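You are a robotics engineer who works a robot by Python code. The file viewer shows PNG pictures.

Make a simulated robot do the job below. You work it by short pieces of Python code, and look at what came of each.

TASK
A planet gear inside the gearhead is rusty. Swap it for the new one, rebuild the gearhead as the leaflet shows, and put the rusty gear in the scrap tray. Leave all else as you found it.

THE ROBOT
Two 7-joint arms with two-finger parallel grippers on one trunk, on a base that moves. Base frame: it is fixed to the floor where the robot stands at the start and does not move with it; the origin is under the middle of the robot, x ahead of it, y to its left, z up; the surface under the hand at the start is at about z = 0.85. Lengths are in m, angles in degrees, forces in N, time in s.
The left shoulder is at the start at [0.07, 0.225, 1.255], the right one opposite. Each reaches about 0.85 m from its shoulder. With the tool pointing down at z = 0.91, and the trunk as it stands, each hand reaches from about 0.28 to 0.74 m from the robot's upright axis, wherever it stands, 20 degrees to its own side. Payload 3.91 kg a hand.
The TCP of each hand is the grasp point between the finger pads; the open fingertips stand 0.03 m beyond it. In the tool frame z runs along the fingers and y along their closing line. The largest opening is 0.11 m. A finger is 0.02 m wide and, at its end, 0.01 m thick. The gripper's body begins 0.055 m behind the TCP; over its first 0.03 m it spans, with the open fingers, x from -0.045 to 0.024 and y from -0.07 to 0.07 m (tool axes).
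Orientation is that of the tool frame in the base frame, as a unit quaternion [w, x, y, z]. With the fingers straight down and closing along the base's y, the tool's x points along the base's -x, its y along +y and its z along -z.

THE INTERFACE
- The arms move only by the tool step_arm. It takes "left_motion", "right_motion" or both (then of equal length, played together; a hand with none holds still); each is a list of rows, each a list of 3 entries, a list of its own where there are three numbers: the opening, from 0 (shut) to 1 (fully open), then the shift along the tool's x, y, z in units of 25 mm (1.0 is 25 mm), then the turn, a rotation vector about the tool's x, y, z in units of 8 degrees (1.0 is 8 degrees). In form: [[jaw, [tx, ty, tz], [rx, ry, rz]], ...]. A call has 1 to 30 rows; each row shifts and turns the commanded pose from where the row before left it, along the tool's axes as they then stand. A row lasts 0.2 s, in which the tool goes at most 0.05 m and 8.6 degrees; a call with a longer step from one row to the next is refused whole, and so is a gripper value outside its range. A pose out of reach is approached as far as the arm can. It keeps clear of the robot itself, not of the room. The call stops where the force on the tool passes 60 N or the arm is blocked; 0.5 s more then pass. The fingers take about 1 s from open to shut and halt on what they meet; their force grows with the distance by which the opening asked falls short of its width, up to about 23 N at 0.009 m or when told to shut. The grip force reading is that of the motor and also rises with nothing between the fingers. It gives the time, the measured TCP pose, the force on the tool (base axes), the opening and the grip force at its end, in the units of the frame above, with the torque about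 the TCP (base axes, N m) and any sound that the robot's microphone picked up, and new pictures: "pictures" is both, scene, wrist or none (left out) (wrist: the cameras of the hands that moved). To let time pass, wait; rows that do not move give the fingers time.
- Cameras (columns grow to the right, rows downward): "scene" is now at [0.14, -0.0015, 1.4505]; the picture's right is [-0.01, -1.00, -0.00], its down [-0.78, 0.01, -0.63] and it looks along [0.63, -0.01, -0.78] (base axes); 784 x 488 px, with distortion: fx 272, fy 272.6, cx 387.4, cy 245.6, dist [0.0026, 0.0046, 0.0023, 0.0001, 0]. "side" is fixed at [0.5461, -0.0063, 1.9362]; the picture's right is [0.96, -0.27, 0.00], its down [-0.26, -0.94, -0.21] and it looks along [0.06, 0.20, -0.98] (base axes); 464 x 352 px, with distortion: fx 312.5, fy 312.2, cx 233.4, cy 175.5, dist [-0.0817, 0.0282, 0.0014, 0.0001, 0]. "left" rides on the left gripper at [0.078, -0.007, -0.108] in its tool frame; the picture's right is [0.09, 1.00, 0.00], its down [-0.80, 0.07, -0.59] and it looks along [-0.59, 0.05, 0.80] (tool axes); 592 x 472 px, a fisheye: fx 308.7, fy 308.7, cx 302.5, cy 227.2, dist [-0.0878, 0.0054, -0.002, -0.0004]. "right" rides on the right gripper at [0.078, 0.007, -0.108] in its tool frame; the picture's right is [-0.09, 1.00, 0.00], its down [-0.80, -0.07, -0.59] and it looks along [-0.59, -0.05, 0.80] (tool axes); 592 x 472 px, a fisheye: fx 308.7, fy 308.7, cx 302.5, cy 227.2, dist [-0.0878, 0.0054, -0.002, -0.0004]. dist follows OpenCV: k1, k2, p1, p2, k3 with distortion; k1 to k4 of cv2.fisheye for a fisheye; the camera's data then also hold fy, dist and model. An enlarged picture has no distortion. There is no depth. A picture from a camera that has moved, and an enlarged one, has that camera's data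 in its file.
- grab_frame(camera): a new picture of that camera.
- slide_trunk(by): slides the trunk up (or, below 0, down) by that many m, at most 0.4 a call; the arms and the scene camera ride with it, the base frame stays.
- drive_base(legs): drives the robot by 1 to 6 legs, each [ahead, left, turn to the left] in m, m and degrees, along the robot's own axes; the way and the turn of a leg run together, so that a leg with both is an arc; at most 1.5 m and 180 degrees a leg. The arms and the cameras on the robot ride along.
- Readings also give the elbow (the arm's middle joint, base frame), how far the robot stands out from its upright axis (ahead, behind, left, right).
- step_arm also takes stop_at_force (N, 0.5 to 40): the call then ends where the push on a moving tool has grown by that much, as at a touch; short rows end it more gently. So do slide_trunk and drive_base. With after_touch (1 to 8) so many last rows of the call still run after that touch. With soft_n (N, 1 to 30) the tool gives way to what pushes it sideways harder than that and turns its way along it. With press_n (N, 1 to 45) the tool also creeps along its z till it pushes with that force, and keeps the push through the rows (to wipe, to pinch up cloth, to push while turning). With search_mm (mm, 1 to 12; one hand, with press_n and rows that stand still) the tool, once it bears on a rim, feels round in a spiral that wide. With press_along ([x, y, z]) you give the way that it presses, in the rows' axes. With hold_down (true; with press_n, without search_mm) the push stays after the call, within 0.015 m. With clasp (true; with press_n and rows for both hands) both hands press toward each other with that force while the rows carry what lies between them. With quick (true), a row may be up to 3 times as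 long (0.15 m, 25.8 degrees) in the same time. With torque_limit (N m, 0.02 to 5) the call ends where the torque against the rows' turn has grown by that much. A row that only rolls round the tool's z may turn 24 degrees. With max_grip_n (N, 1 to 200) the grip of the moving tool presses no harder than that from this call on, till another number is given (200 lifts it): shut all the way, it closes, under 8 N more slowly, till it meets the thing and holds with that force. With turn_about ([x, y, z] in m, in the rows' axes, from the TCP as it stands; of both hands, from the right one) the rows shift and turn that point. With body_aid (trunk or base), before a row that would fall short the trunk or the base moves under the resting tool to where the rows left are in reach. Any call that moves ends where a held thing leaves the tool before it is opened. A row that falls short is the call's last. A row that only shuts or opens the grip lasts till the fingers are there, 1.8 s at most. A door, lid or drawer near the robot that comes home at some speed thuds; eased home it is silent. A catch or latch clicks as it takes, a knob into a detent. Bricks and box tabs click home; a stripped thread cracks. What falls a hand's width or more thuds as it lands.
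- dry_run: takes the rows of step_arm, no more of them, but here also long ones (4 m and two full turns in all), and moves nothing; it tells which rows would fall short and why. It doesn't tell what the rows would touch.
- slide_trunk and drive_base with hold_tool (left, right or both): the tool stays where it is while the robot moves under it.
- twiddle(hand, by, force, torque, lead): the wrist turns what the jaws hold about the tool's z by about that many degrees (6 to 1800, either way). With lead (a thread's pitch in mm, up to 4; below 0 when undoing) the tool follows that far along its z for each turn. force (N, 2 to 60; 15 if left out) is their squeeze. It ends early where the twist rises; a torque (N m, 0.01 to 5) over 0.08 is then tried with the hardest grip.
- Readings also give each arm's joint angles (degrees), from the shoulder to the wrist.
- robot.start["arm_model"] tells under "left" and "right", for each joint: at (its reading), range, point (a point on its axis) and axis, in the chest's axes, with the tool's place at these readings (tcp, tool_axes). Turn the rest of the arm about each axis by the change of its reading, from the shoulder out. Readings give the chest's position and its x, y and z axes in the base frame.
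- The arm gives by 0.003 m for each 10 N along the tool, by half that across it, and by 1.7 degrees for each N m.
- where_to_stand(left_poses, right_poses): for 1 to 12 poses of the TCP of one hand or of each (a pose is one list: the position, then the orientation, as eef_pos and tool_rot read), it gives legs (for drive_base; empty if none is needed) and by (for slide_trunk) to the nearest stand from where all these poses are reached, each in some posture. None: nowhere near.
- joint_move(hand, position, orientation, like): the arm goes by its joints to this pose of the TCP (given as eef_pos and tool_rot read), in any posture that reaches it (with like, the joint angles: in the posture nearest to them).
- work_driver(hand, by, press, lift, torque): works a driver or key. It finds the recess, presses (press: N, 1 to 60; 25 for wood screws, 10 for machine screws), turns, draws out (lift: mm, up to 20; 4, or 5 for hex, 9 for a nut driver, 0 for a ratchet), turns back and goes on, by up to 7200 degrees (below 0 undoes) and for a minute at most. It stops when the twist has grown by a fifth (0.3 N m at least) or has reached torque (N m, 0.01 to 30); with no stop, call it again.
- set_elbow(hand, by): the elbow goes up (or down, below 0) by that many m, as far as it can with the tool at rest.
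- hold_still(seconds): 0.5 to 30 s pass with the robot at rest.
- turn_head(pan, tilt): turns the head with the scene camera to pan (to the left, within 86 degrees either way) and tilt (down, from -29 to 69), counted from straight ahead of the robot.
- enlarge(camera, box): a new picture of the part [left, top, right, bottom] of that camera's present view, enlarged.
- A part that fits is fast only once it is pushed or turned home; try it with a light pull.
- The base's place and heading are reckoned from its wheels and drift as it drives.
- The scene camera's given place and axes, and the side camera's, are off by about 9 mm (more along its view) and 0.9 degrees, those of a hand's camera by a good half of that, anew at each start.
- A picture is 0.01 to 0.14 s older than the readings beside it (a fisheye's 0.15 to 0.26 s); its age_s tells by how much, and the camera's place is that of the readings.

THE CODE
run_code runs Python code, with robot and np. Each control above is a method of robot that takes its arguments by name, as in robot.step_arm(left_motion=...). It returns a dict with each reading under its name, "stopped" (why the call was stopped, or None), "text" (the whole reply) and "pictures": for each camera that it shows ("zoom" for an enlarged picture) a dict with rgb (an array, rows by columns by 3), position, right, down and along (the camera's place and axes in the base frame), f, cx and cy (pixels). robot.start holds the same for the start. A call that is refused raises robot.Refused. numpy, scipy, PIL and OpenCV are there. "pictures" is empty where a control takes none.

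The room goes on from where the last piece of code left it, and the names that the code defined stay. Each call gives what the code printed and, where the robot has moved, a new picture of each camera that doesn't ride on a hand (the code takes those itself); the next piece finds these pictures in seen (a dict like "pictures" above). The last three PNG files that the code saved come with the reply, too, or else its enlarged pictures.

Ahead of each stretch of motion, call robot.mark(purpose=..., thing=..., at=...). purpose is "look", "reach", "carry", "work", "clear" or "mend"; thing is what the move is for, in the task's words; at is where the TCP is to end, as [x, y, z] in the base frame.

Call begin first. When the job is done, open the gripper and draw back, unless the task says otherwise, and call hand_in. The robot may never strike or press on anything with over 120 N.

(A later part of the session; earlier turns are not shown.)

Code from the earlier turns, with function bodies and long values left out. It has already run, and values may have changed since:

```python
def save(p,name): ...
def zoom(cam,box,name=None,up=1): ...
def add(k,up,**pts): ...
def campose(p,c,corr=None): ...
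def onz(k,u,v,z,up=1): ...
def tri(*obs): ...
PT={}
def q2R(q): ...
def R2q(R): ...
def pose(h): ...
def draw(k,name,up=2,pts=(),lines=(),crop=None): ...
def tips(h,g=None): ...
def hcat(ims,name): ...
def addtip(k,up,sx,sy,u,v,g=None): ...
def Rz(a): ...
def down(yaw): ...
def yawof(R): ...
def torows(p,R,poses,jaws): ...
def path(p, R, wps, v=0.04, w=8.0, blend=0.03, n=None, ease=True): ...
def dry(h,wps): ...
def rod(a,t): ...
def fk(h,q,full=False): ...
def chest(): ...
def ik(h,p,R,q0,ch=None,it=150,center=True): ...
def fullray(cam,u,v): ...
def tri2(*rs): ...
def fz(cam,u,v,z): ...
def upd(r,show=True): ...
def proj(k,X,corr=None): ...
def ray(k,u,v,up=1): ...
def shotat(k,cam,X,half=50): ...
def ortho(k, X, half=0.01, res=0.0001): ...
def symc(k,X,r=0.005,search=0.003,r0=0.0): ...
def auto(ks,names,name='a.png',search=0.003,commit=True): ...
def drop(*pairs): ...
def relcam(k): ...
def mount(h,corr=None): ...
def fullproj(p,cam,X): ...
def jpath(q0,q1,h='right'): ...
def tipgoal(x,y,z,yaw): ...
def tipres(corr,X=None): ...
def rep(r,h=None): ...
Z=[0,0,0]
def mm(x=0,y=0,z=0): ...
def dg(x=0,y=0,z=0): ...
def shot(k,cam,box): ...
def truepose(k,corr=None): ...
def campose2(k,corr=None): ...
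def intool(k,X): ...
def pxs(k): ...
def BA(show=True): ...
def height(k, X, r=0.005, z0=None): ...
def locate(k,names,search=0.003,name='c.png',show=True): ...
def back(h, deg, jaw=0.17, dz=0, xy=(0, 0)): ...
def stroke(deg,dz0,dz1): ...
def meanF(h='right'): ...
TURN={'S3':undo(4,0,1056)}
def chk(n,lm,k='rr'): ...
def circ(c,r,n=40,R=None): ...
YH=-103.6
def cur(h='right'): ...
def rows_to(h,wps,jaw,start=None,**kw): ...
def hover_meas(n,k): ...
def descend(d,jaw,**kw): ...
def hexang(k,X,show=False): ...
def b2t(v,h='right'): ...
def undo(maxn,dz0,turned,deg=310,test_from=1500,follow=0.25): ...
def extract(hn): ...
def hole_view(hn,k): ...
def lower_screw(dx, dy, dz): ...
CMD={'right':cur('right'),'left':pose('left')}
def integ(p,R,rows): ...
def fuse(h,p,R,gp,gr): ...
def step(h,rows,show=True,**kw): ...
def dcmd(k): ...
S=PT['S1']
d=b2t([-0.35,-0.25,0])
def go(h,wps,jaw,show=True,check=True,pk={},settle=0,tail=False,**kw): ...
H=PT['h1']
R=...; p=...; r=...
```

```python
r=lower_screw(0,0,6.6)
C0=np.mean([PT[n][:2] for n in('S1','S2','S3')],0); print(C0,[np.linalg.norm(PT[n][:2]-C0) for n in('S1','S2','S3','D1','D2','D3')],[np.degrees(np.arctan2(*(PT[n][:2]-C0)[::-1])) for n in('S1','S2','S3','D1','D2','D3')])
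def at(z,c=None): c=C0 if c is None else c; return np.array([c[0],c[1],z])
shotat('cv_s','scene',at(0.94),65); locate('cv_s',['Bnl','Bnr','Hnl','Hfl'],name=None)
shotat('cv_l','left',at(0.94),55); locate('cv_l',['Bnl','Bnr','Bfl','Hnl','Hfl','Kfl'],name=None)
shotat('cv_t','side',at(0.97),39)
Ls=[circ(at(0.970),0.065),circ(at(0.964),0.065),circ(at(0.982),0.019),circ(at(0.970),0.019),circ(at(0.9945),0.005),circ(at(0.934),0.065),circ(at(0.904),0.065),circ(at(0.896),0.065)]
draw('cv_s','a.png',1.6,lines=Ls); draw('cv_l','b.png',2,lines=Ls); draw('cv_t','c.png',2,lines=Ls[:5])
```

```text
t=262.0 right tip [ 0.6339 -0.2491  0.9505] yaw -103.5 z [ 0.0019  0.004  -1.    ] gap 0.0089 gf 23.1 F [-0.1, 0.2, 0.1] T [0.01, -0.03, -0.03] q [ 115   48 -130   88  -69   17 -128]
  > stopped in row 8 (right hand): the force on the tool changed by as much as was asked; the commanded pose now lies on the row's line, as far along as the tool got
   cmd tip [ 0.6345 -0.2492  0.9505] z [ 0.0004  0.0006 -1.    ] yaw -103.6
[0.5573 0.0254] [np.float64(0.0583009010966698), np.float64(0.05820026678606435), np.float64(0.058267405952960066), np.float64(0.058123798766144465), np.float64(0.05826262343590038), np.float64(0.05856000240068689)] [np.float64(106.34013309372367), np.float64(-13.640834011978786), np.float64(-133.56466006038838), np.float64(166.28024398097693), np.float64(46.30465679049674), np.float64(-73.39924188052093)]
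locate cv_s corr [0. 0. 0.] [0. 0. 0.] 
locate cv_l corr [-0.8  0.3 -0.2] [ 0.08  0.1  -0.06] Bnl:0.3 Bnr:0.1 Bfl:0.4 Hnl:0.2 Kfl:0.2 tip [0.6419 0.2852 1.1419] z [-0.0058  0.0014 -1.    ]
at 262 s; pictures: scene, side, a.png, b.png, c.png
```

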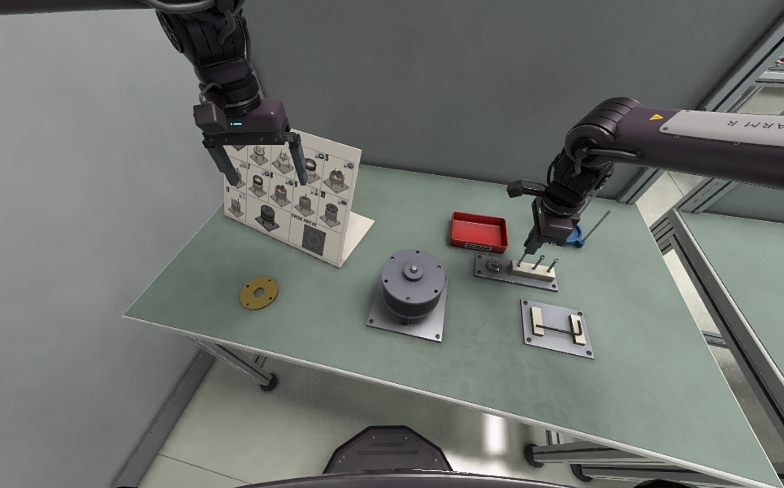

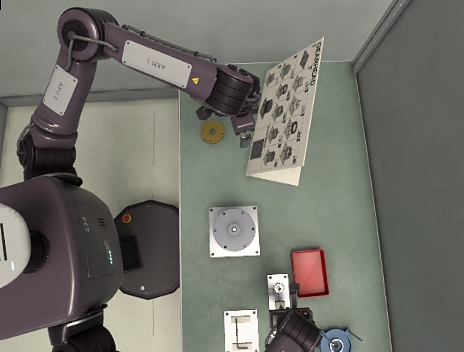

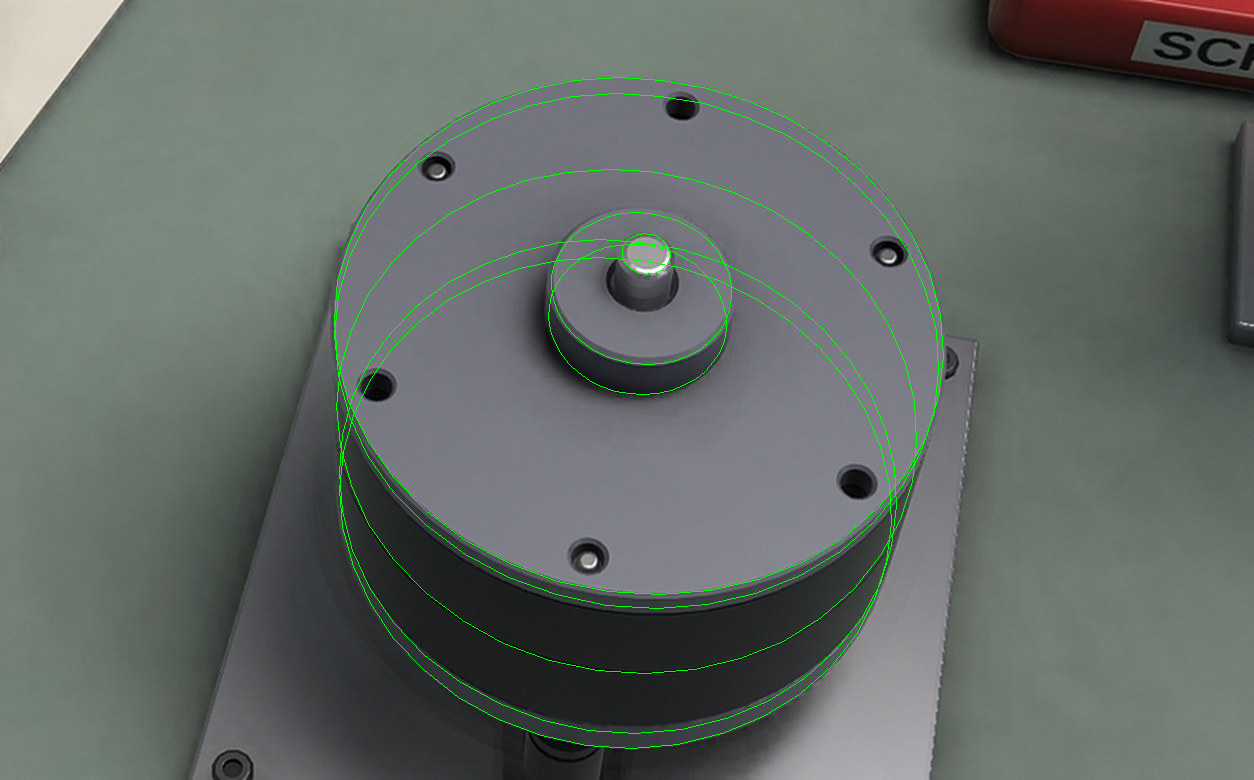

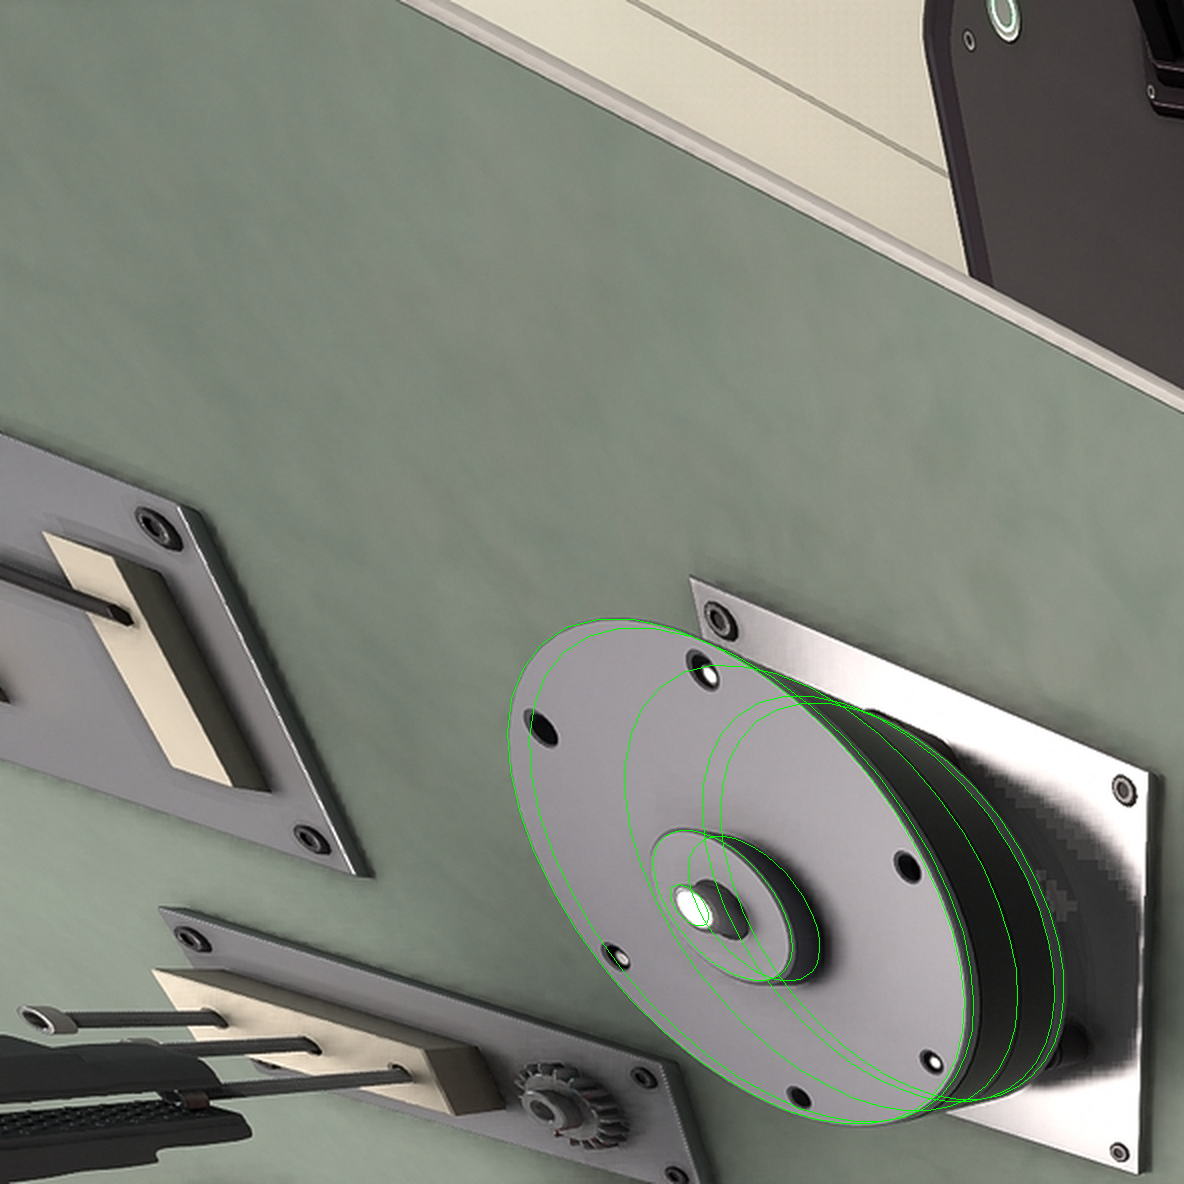

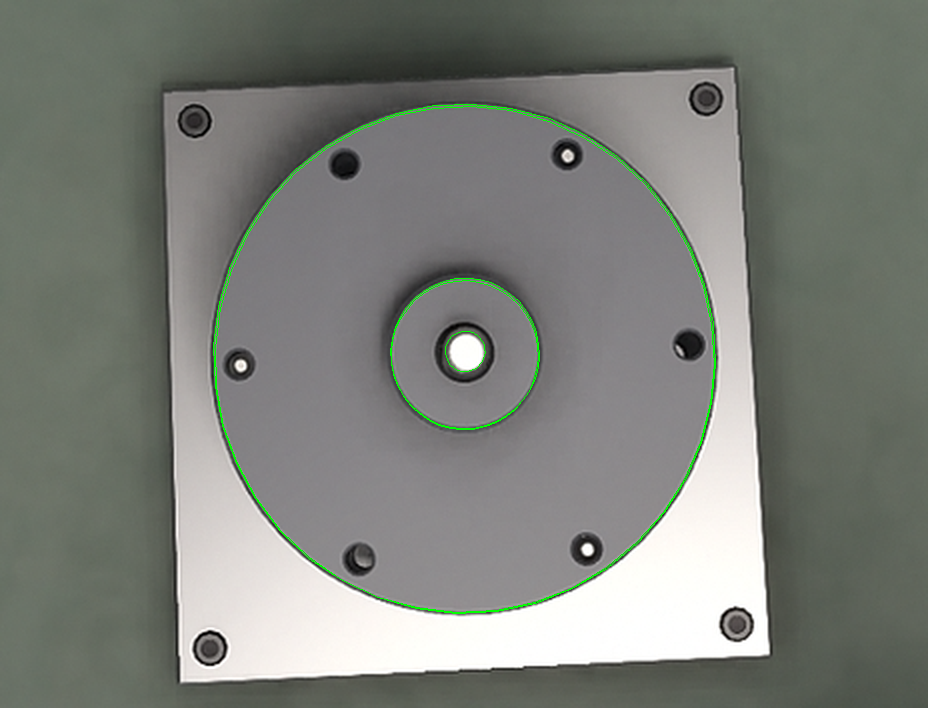

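```python
hole_view('h1','s6'); dcmd('s6r')
p,R=truepose('s6r'); X=p+R@[0,0,0.097]; shotat('s6l','left',X,25); Ls=[circ(PT['h1'],0.0042)]
hcat([draw('s6r',None,2.5,lines=Ls,crop=(550,550,950,1000)),draw('s6s',None,4,crop=(1300,850,1800,1300)),draw('s6l',None,1.2)],'b.png')
```

```text
locate s6w corr [ 0.8  1.6 -0.1] [ 0.09 -0.06 -0.02] Hnl:0.9 Hnr:4.7 Hfr:10.3 Kfl:1.1 Kfr:5.2 Knl:1.5 tip [ 0.6347 -0.2474  0.9504] z [ 0.003   0.0056 -1.    ]
locate s6s corr [-0.   0.  -0.1] [0.01 0.03 0.02] Hnl:0.3 Hfl:0.0 Hnr:0.2
hole in tool [-0.0023  0.0002  0.0972]
true-cmd (tip) mm [ 0.2  1.8 -0.1] rot [ 0.29 -0.15  0.08]
at 262 s; pictures: a.png, b.png
```

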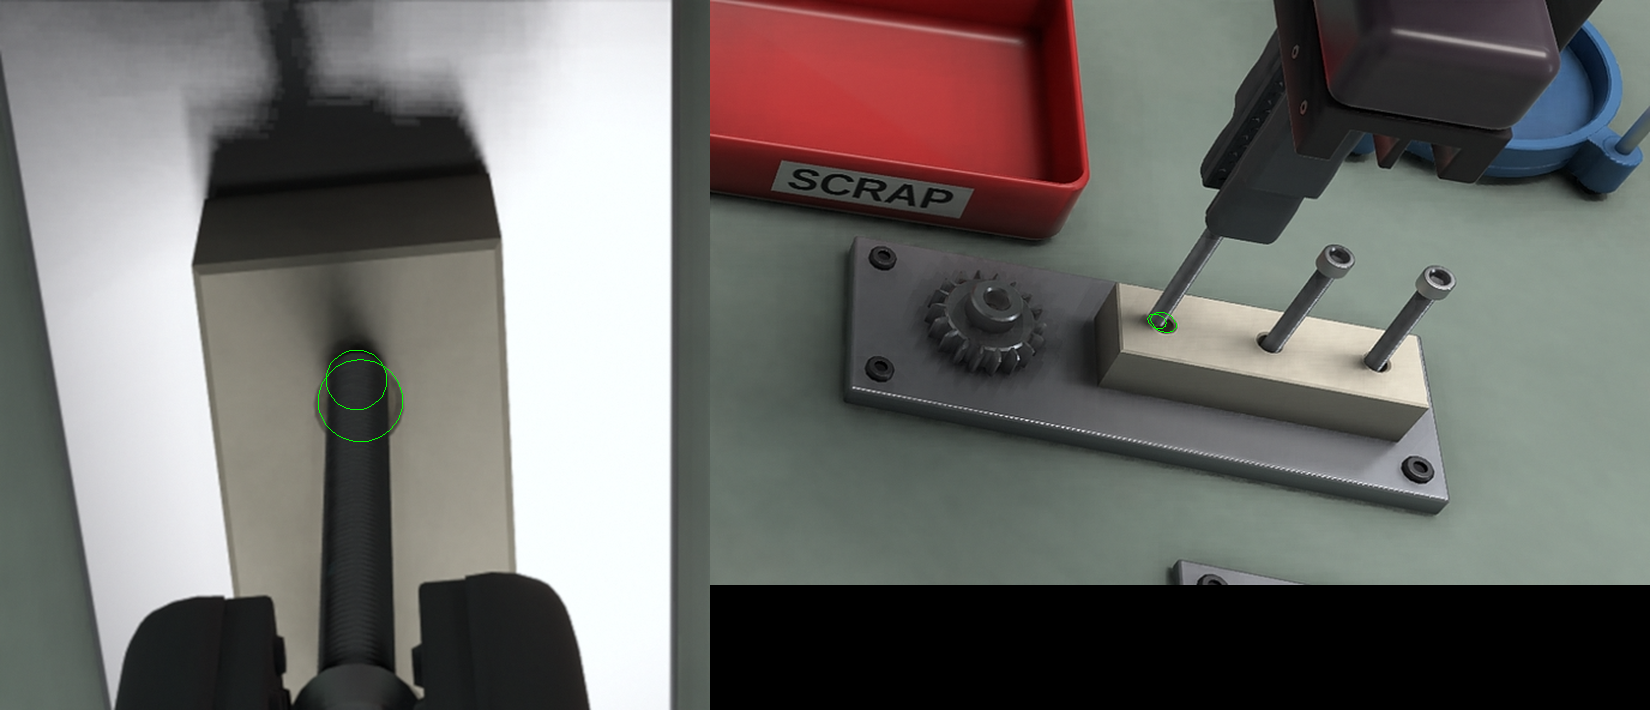

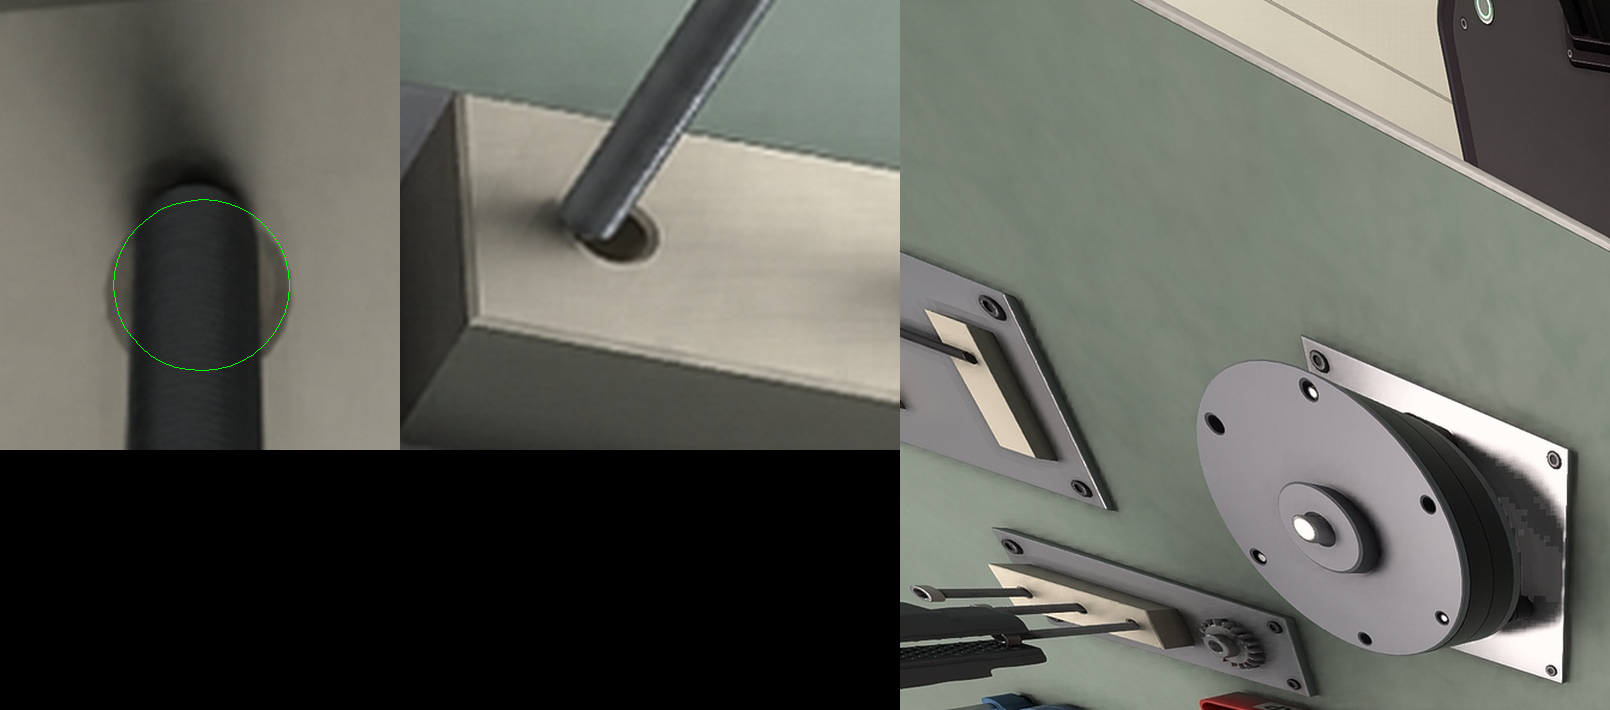

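```python
r=step('right',[[0,mm(-0.8,0,-0.6),Z],[0,mm(-1.0,0,0),Z],[0,Z,Z]]+[[0,mm(z=1.2),Z]]*4+[[0,mm(z=4.2),Z]]*4+[[0,mm(z=1.5),Z]]*6,stop_at_force=3)
p,R=pose('right'); X=p+R[:,2]*0.06
shotat('s3r','right',X,55); shotat('s3s','scene',X,65)
hcat([draw('s3r',None,1),draw('s3s',None,1)],'a.png')
```

```text
t=265.7 right tip [ 0.6342 -0.2507  0.9266] yaw -103.5 z [ 0.0019  0.004  -1.    ] gap 0.0089 gf 23.1 F [0.6, 0.3, 0.2] T [-0.01, -0.04, 0.01] q [ 109   49 -127   87  -68   14 -130]
  > stopped in row 16 (right hand): the force on the tool changed by as much as was asked; the commanded pose now lies on the row's line, as far along as the tool got
   cmd tip [ 0.6341 -0.2509  0.9266] z [ 0.0004  0.0006 -1.    ] yaw -103.6
at 266 s; pictures: scene, side, a.png
```

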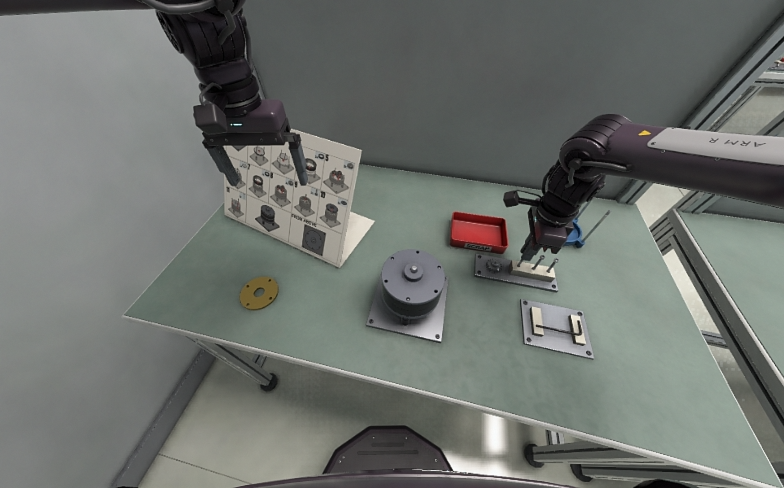

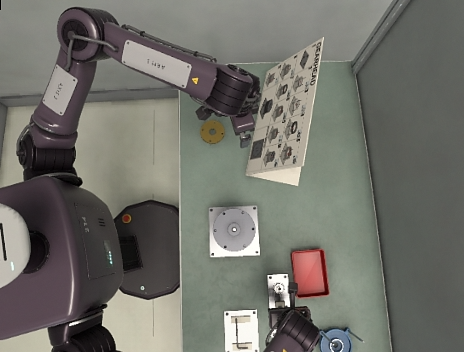

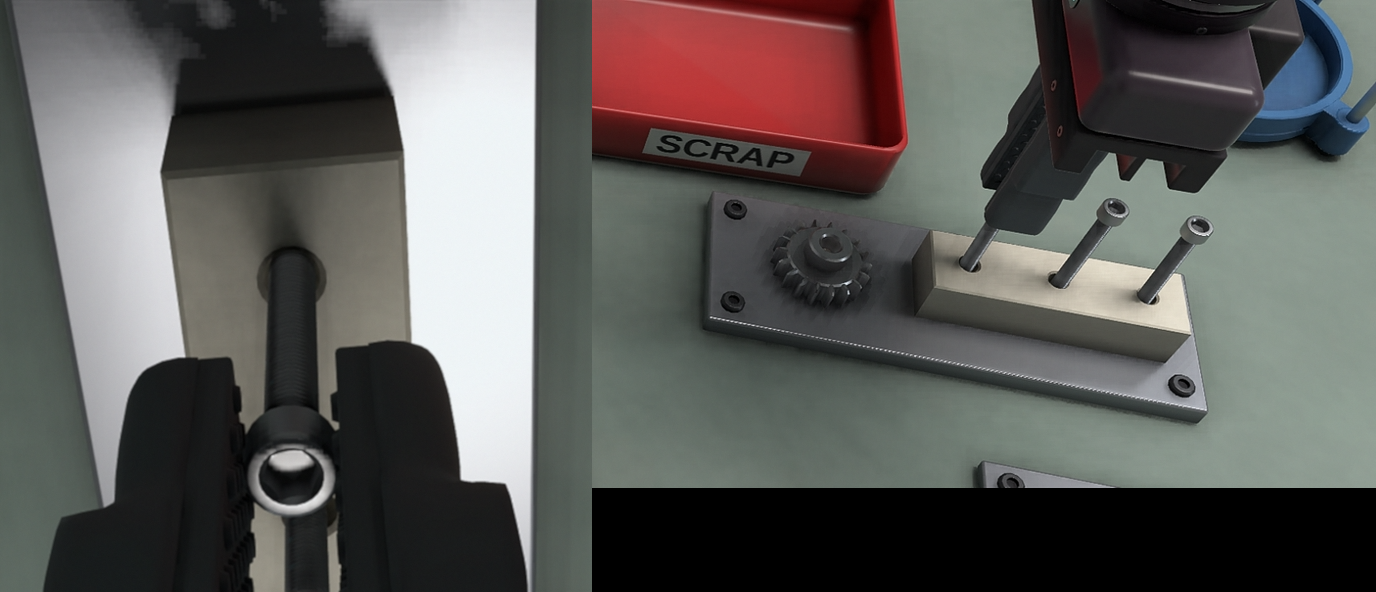

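```python
robot.mark(purpose='clear',thing='cover screw in the holder',at=[0.634,-0.25,0.99])
r=step('right',[[0.2,Z,Z]],show=False)
YC=166.4
robot.mark(purpose='reach',thing='gearhead cover',at=[C0[0],C0[1],1.002])
p,R=CMD['right']
r=go('right',[(p+[0,0,0.035],None),tipgoal(0.61,-0.19,1.03,-125),tipgoal(C0[0],C0[1]-0.01,1.04,YC),tipgoal(C0[0],C0[1],0.992,YC)],([0,0.2,0.6,1],[0.2,0.2,0.52,0.52]),pk=dict(v=0.04),tail=True,settle=2)
shotat('c1w','right',at(0.93),135); locate('c1w',['Bfl','Bfr','Hnl','Hfl'],search=0.004); dcmd('c1w')
Ls=[circ(at(0.970),0.0655),circ(at(0.983),0.0195),circ(at(0.9945),0.005)]+[circ(at(0.97,PT[n]),0.0045) for n in('S1','S2','S3','D1','D2','D3')]
draw('c1w','a.png',2,lines=Ls); print(intool('c1w',at(0.97)))
```

```text
t=271.3 right tip [0.5596 0.0254 0.9917] yaw 166.3 z [-0.0025 -0.0037 -1.    ] gap 0.0567 gf 0.1 F [0.6, 0.2, 0.3] T [0.01, 0.03, -0.01] q [ 116   19 -116  104  -68   20    6]
  > left_mean force: [0.19, -0.24, -0.29]
  > right_mean force: [-0.02, 0.07, -0.03]
   cmd tip [0.5575 0.0254 0.992 ] z [-0.0003 -0.0004 -1.    ] yaw 166.4
locate c1w corr [-1.   1.1 -0.3] [0.09 0.08 0.05] Bfl:0.4 Bfr:0.4 tip [0.5585 0.0266 0.9914] z [-0.0039 -0.0021 -1.    ]
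true-cmd (tip) mm [ 1.1  1.2 -0.5] rot [-0.09  0.21 -0.01]
[-0.0009  0.0014  0.0514]
at 271 s; pictures: scene, side, c.png, a.png
```

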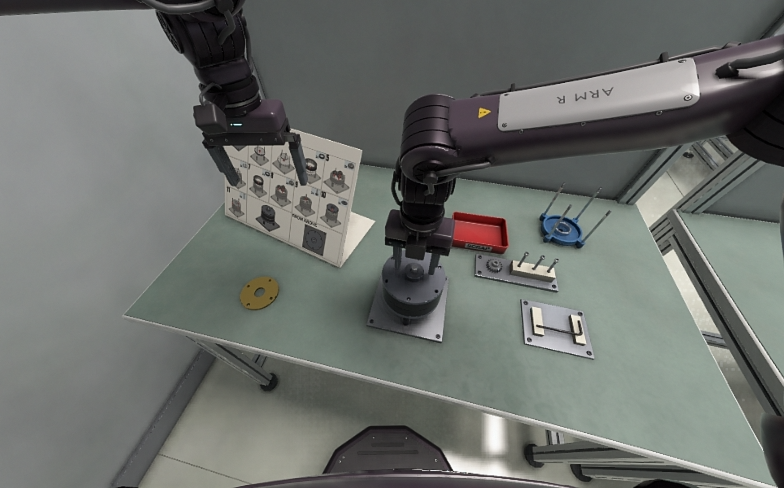

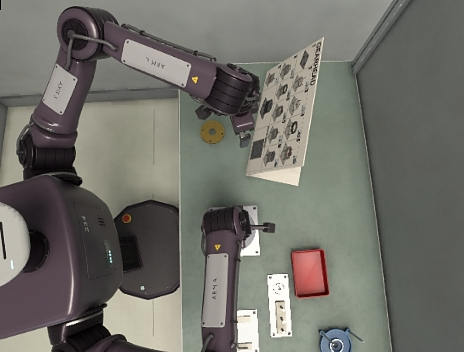

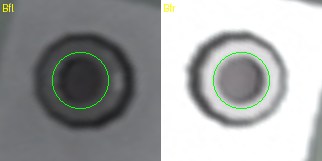

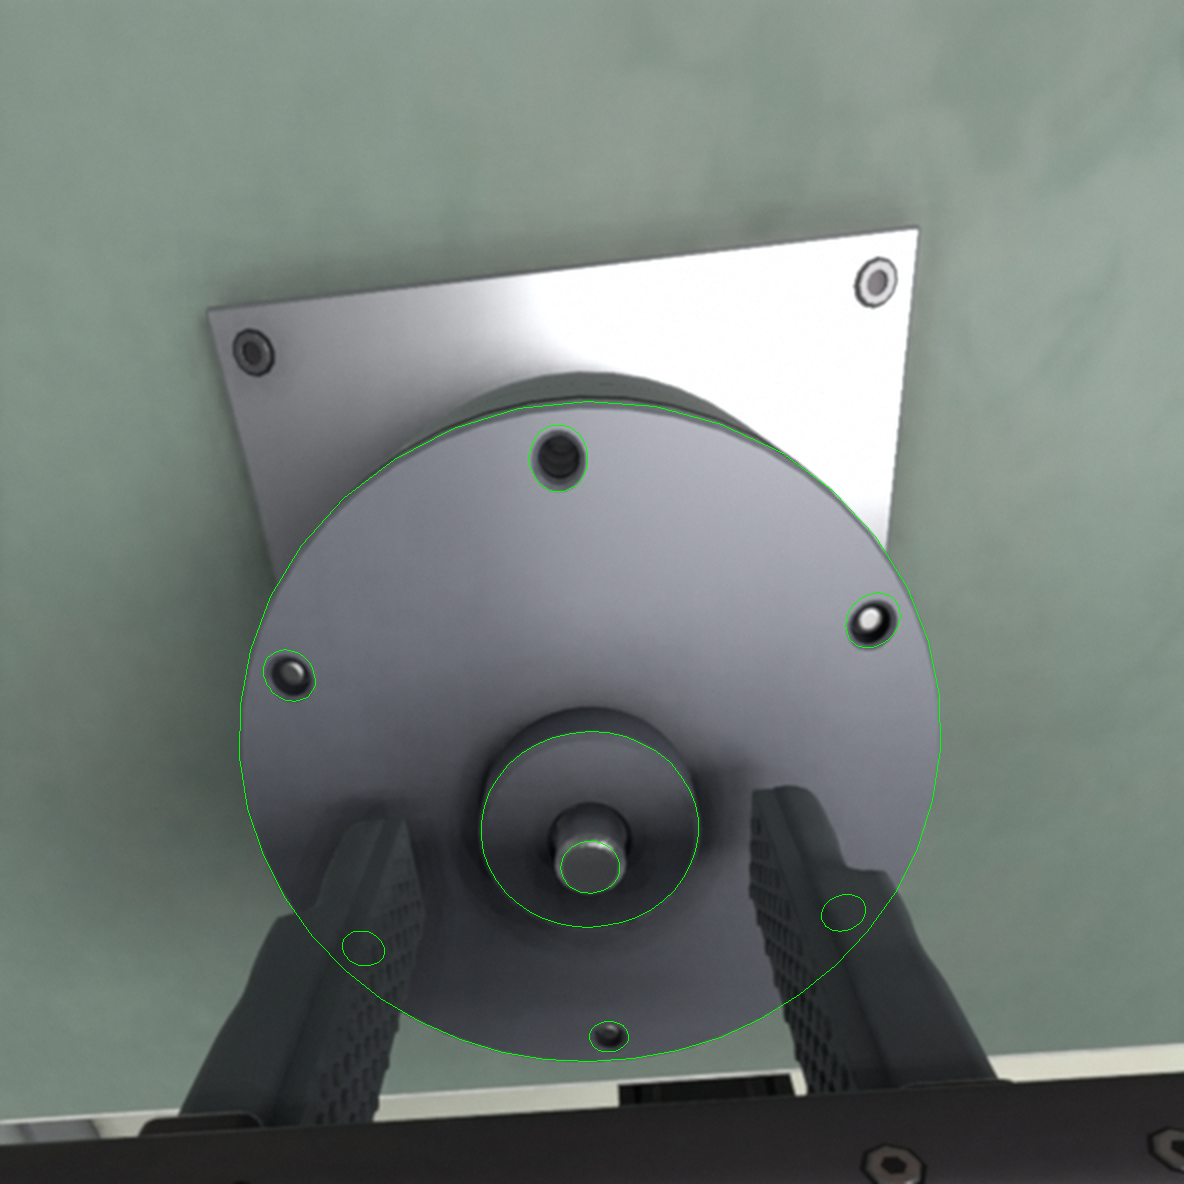

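```python
fuse('right',*truepose('c1w'),0.5,0.3)
r=go('right',[tipgoal(C0[0],C0[1],0.9718,YC)],0.48,pk=dict(v=0.008),stop_at_force=5)
r=step('right',[[0,Z,Z]]*2)
shotat('c2w','right',at(0.93),135); locate('c2w',['Bfl','Bfr'],name=None); dcmd('c2w'); print(intool('c2w',at(0.97)))
robot.mark(purpose='carry',thing='gearhead cover',at=[0.45,-0.125,0.89])
r=step('right',[[0,mm(z=-a),Z] for a in(1,1.5,2,3,4,5,6,7,7,6,4,2)]+[[0,Z,Z]]*2,stop_at_force=20)
shotat('c3w','right',at(0.96),135); shotat('c3l','left',at(0.97),55); shotat('c3s','scene',at(0.96),70)
draw('c3w','a.png',1.5); draw('c3l','b.png',2); draw('c3s','c.png',1.5)
```

```text
t=272.6 right tip [0.5582 0.0237 0.9724] yaw 166.3 z [ 0. -0. -1.] gap 0.0528 gf 0.1 F [0.5, 0.3, -0.5] T [0.0, -0.02, -0.02] q [ 115   19 -118  104  -66   18    7]
   cmd tip [0.5574 0.0252 0.9718] z [-0.  0. -1.] yaw 166.4
t=273.8 right tip [0.5583 0.0239 0.9728] yaw 166.4 z [-0.002   0.0002 -1.    ] gap 0.0398 gf 23.1 F [0.2, 0.7, 1.6] T [0.16, -0.14, 0.01] q [ 115   19 -118  104  -66   18    7]
  > left_mean force: [0.21, 0.13, 0.01]
  > right_mean force: [0.03, 0.32, 0.48]
   cmd tip [0.5574 0.0251 0.9719] z [-0.0002  0.     -1.    ] yaw 166.4
locate c2w corr [-0.7  0.9 -0.4] [0.06 0.06 0.03] Bfl:0.3 Bfr:0.4 tip [0.5576 0.0248 0.9724] z [-0.003   0.0014 -1.    ]
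true-cmd (tip) mm [ 0.2 -0.3  0.5] rot [0.08 0.16 0.08]
[-0.0004 -0.0005  0.0324]
t=277.3 right tip [0.5591 0.0239 1.0192] yaw 166.4 z [-0.0022 -0.0018 -1.    ] gap 0.0398 gf 23.5 F [0.9, -0.8, -2.8] T [0.0, 0.01, -0.03] q [ 119   20 -114  104  -70   23    6]
  > left_mean force: [0.18, -0.14, 0.16]
  > right_mean force: [-0.1, 0.09, -2.81]
   cmd tip [0.5575 0.0251 1.0204] z [-0.0002  0.     -1.    ] yaw 166.4
at 277 s; pictures: scene, side, a.png, b.png, c.png
```

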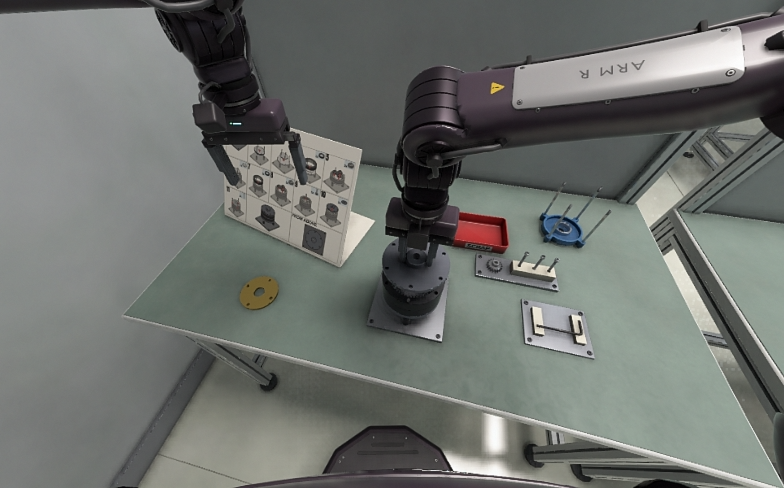

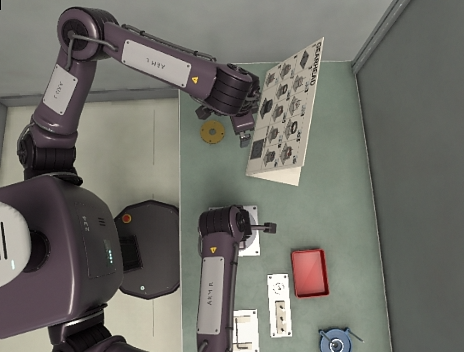

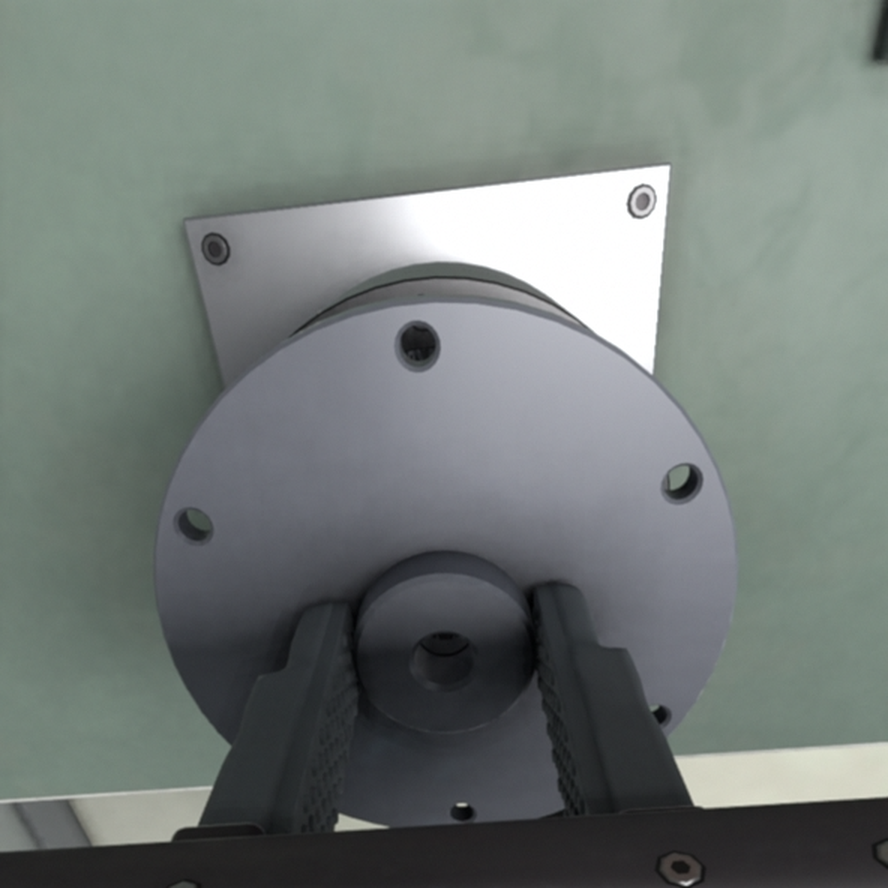

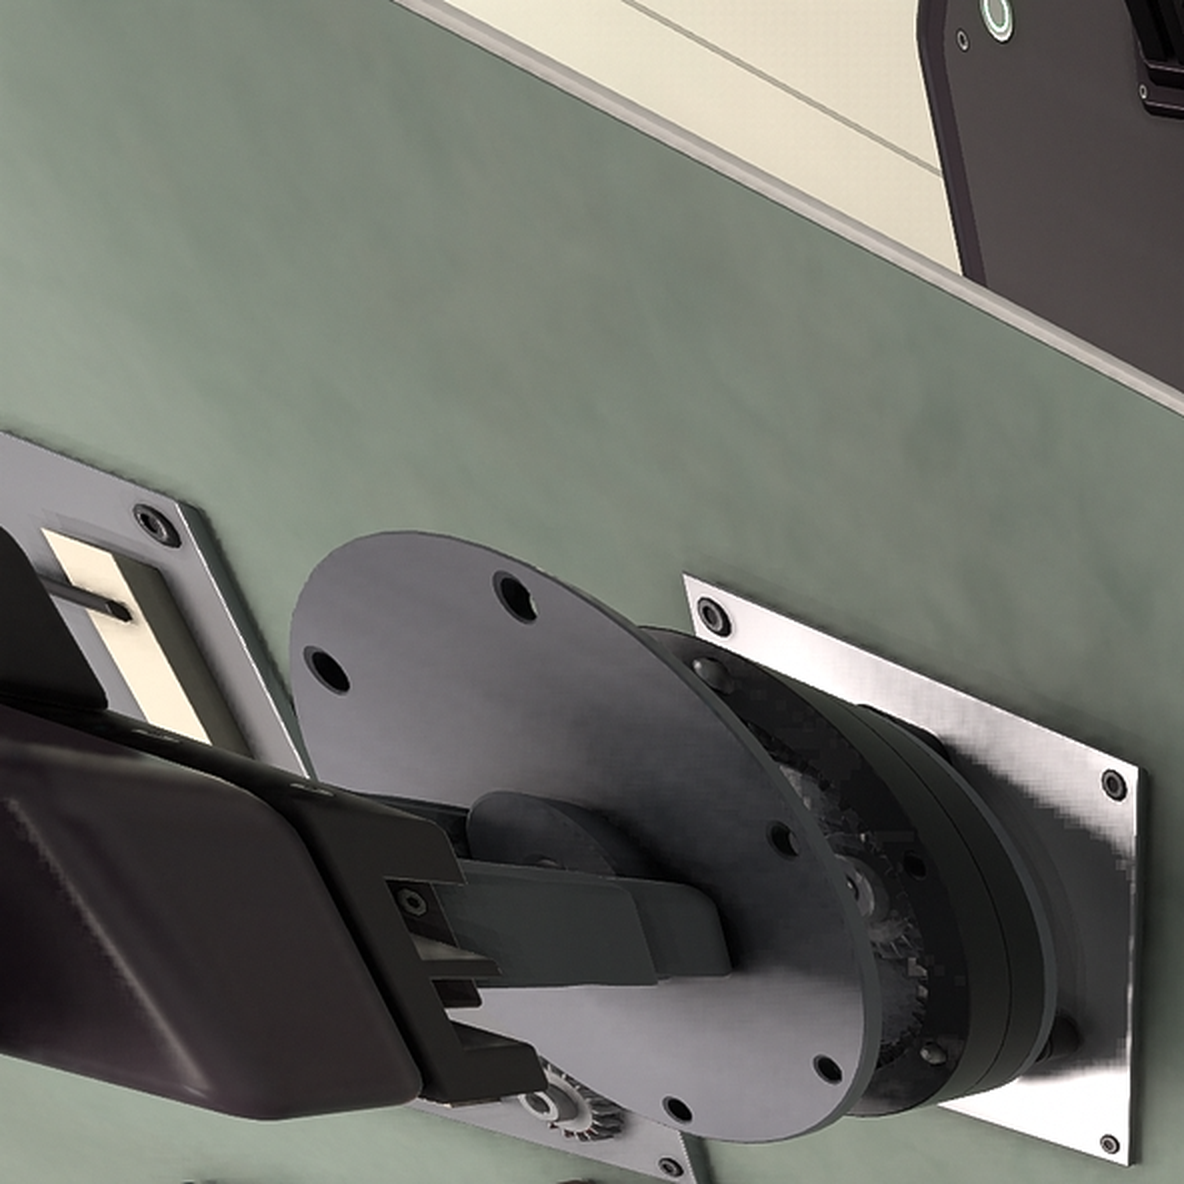

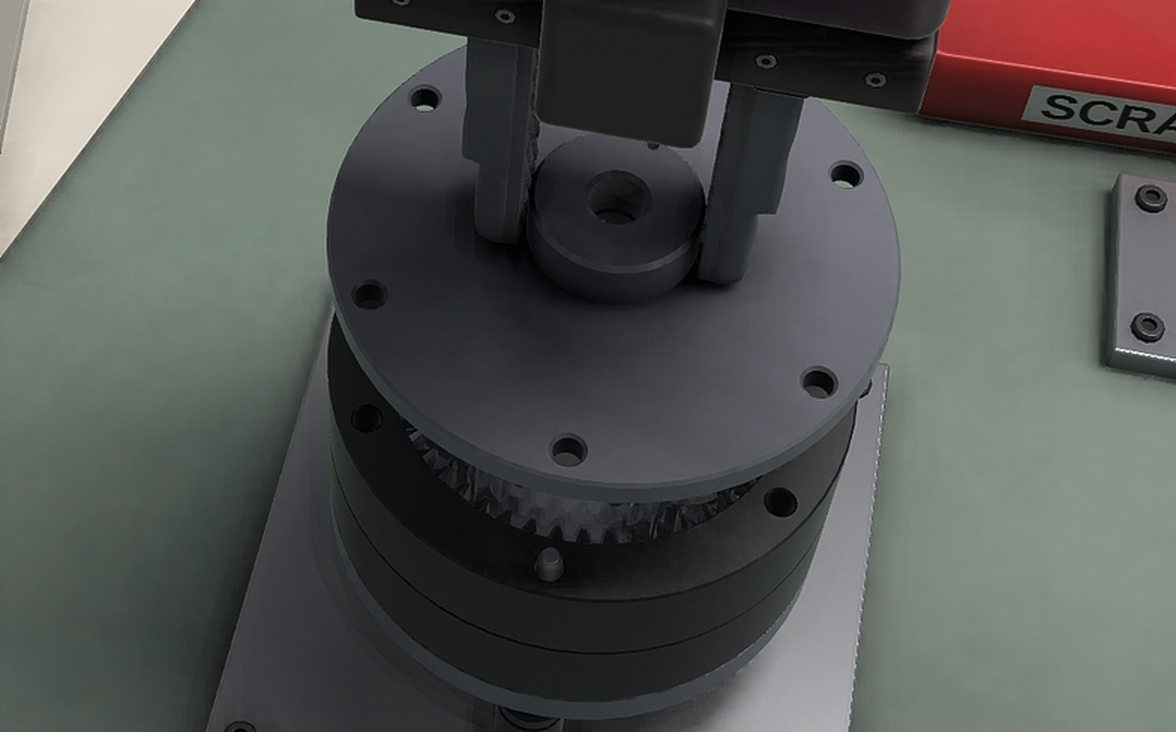

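```python
CV=np.array([0.45,-0.125])
r=go('right',[tipgoal(CV[0],CV[1],1.022,YC),tipgoal(CV[0],CV[1],0.872,YC)],0,pk=dict(v=0.028,blend=0.04))
r=step('right',[[0,mm(z=2),Z]]*10,stop_at_force=4)
shotat('o_t','side',at(0.96),39); shotat('o_s','scene',at(0.95),65); shotat('o_l','left',at(0.95),45)
draw('o_t','a.png',2.5); draw('o_s','b.png',1.6); draw('o_l','c.png',2)
```

```text
t=280.4 right tip [ 0.4501 -0.1241  0.8701] yaw 166.4 z [-0.002   0.0002 -1.    ] gap 0.0398 gf 23.2 F [0.3, 0.6, -3.1] T [0.0, 0.03, 0.03] q [ 103   52 -126  127  -64   -9   -5]
   cmd tip [ 0.45  -0.125  0.872] z [-0.  0. -1.] yaw 166.4
t=282.6 right tip [ 0.4497 -0.1246  0.8588] yaw 166.4 z [-0.002   0.0002 -1.    ] gap 0.0398 gf 23.1 F [0.5, 0.5, -3.2] T [0.02, 0.02, 0.02] q [  99   52 -124  126  -65  -11   -6]
  > stopped in row 8 (right hand): the force on the tool changed by as much as was asked; the commanded pose now lies on the row's line, as far along as the tool got
   cmd tip [ 0.45   -0.125   0.8588] z [-0.  0. -1.] yaw 166.4
at 283 s; pictures: scene, side, a.png, b.png, c.png
```

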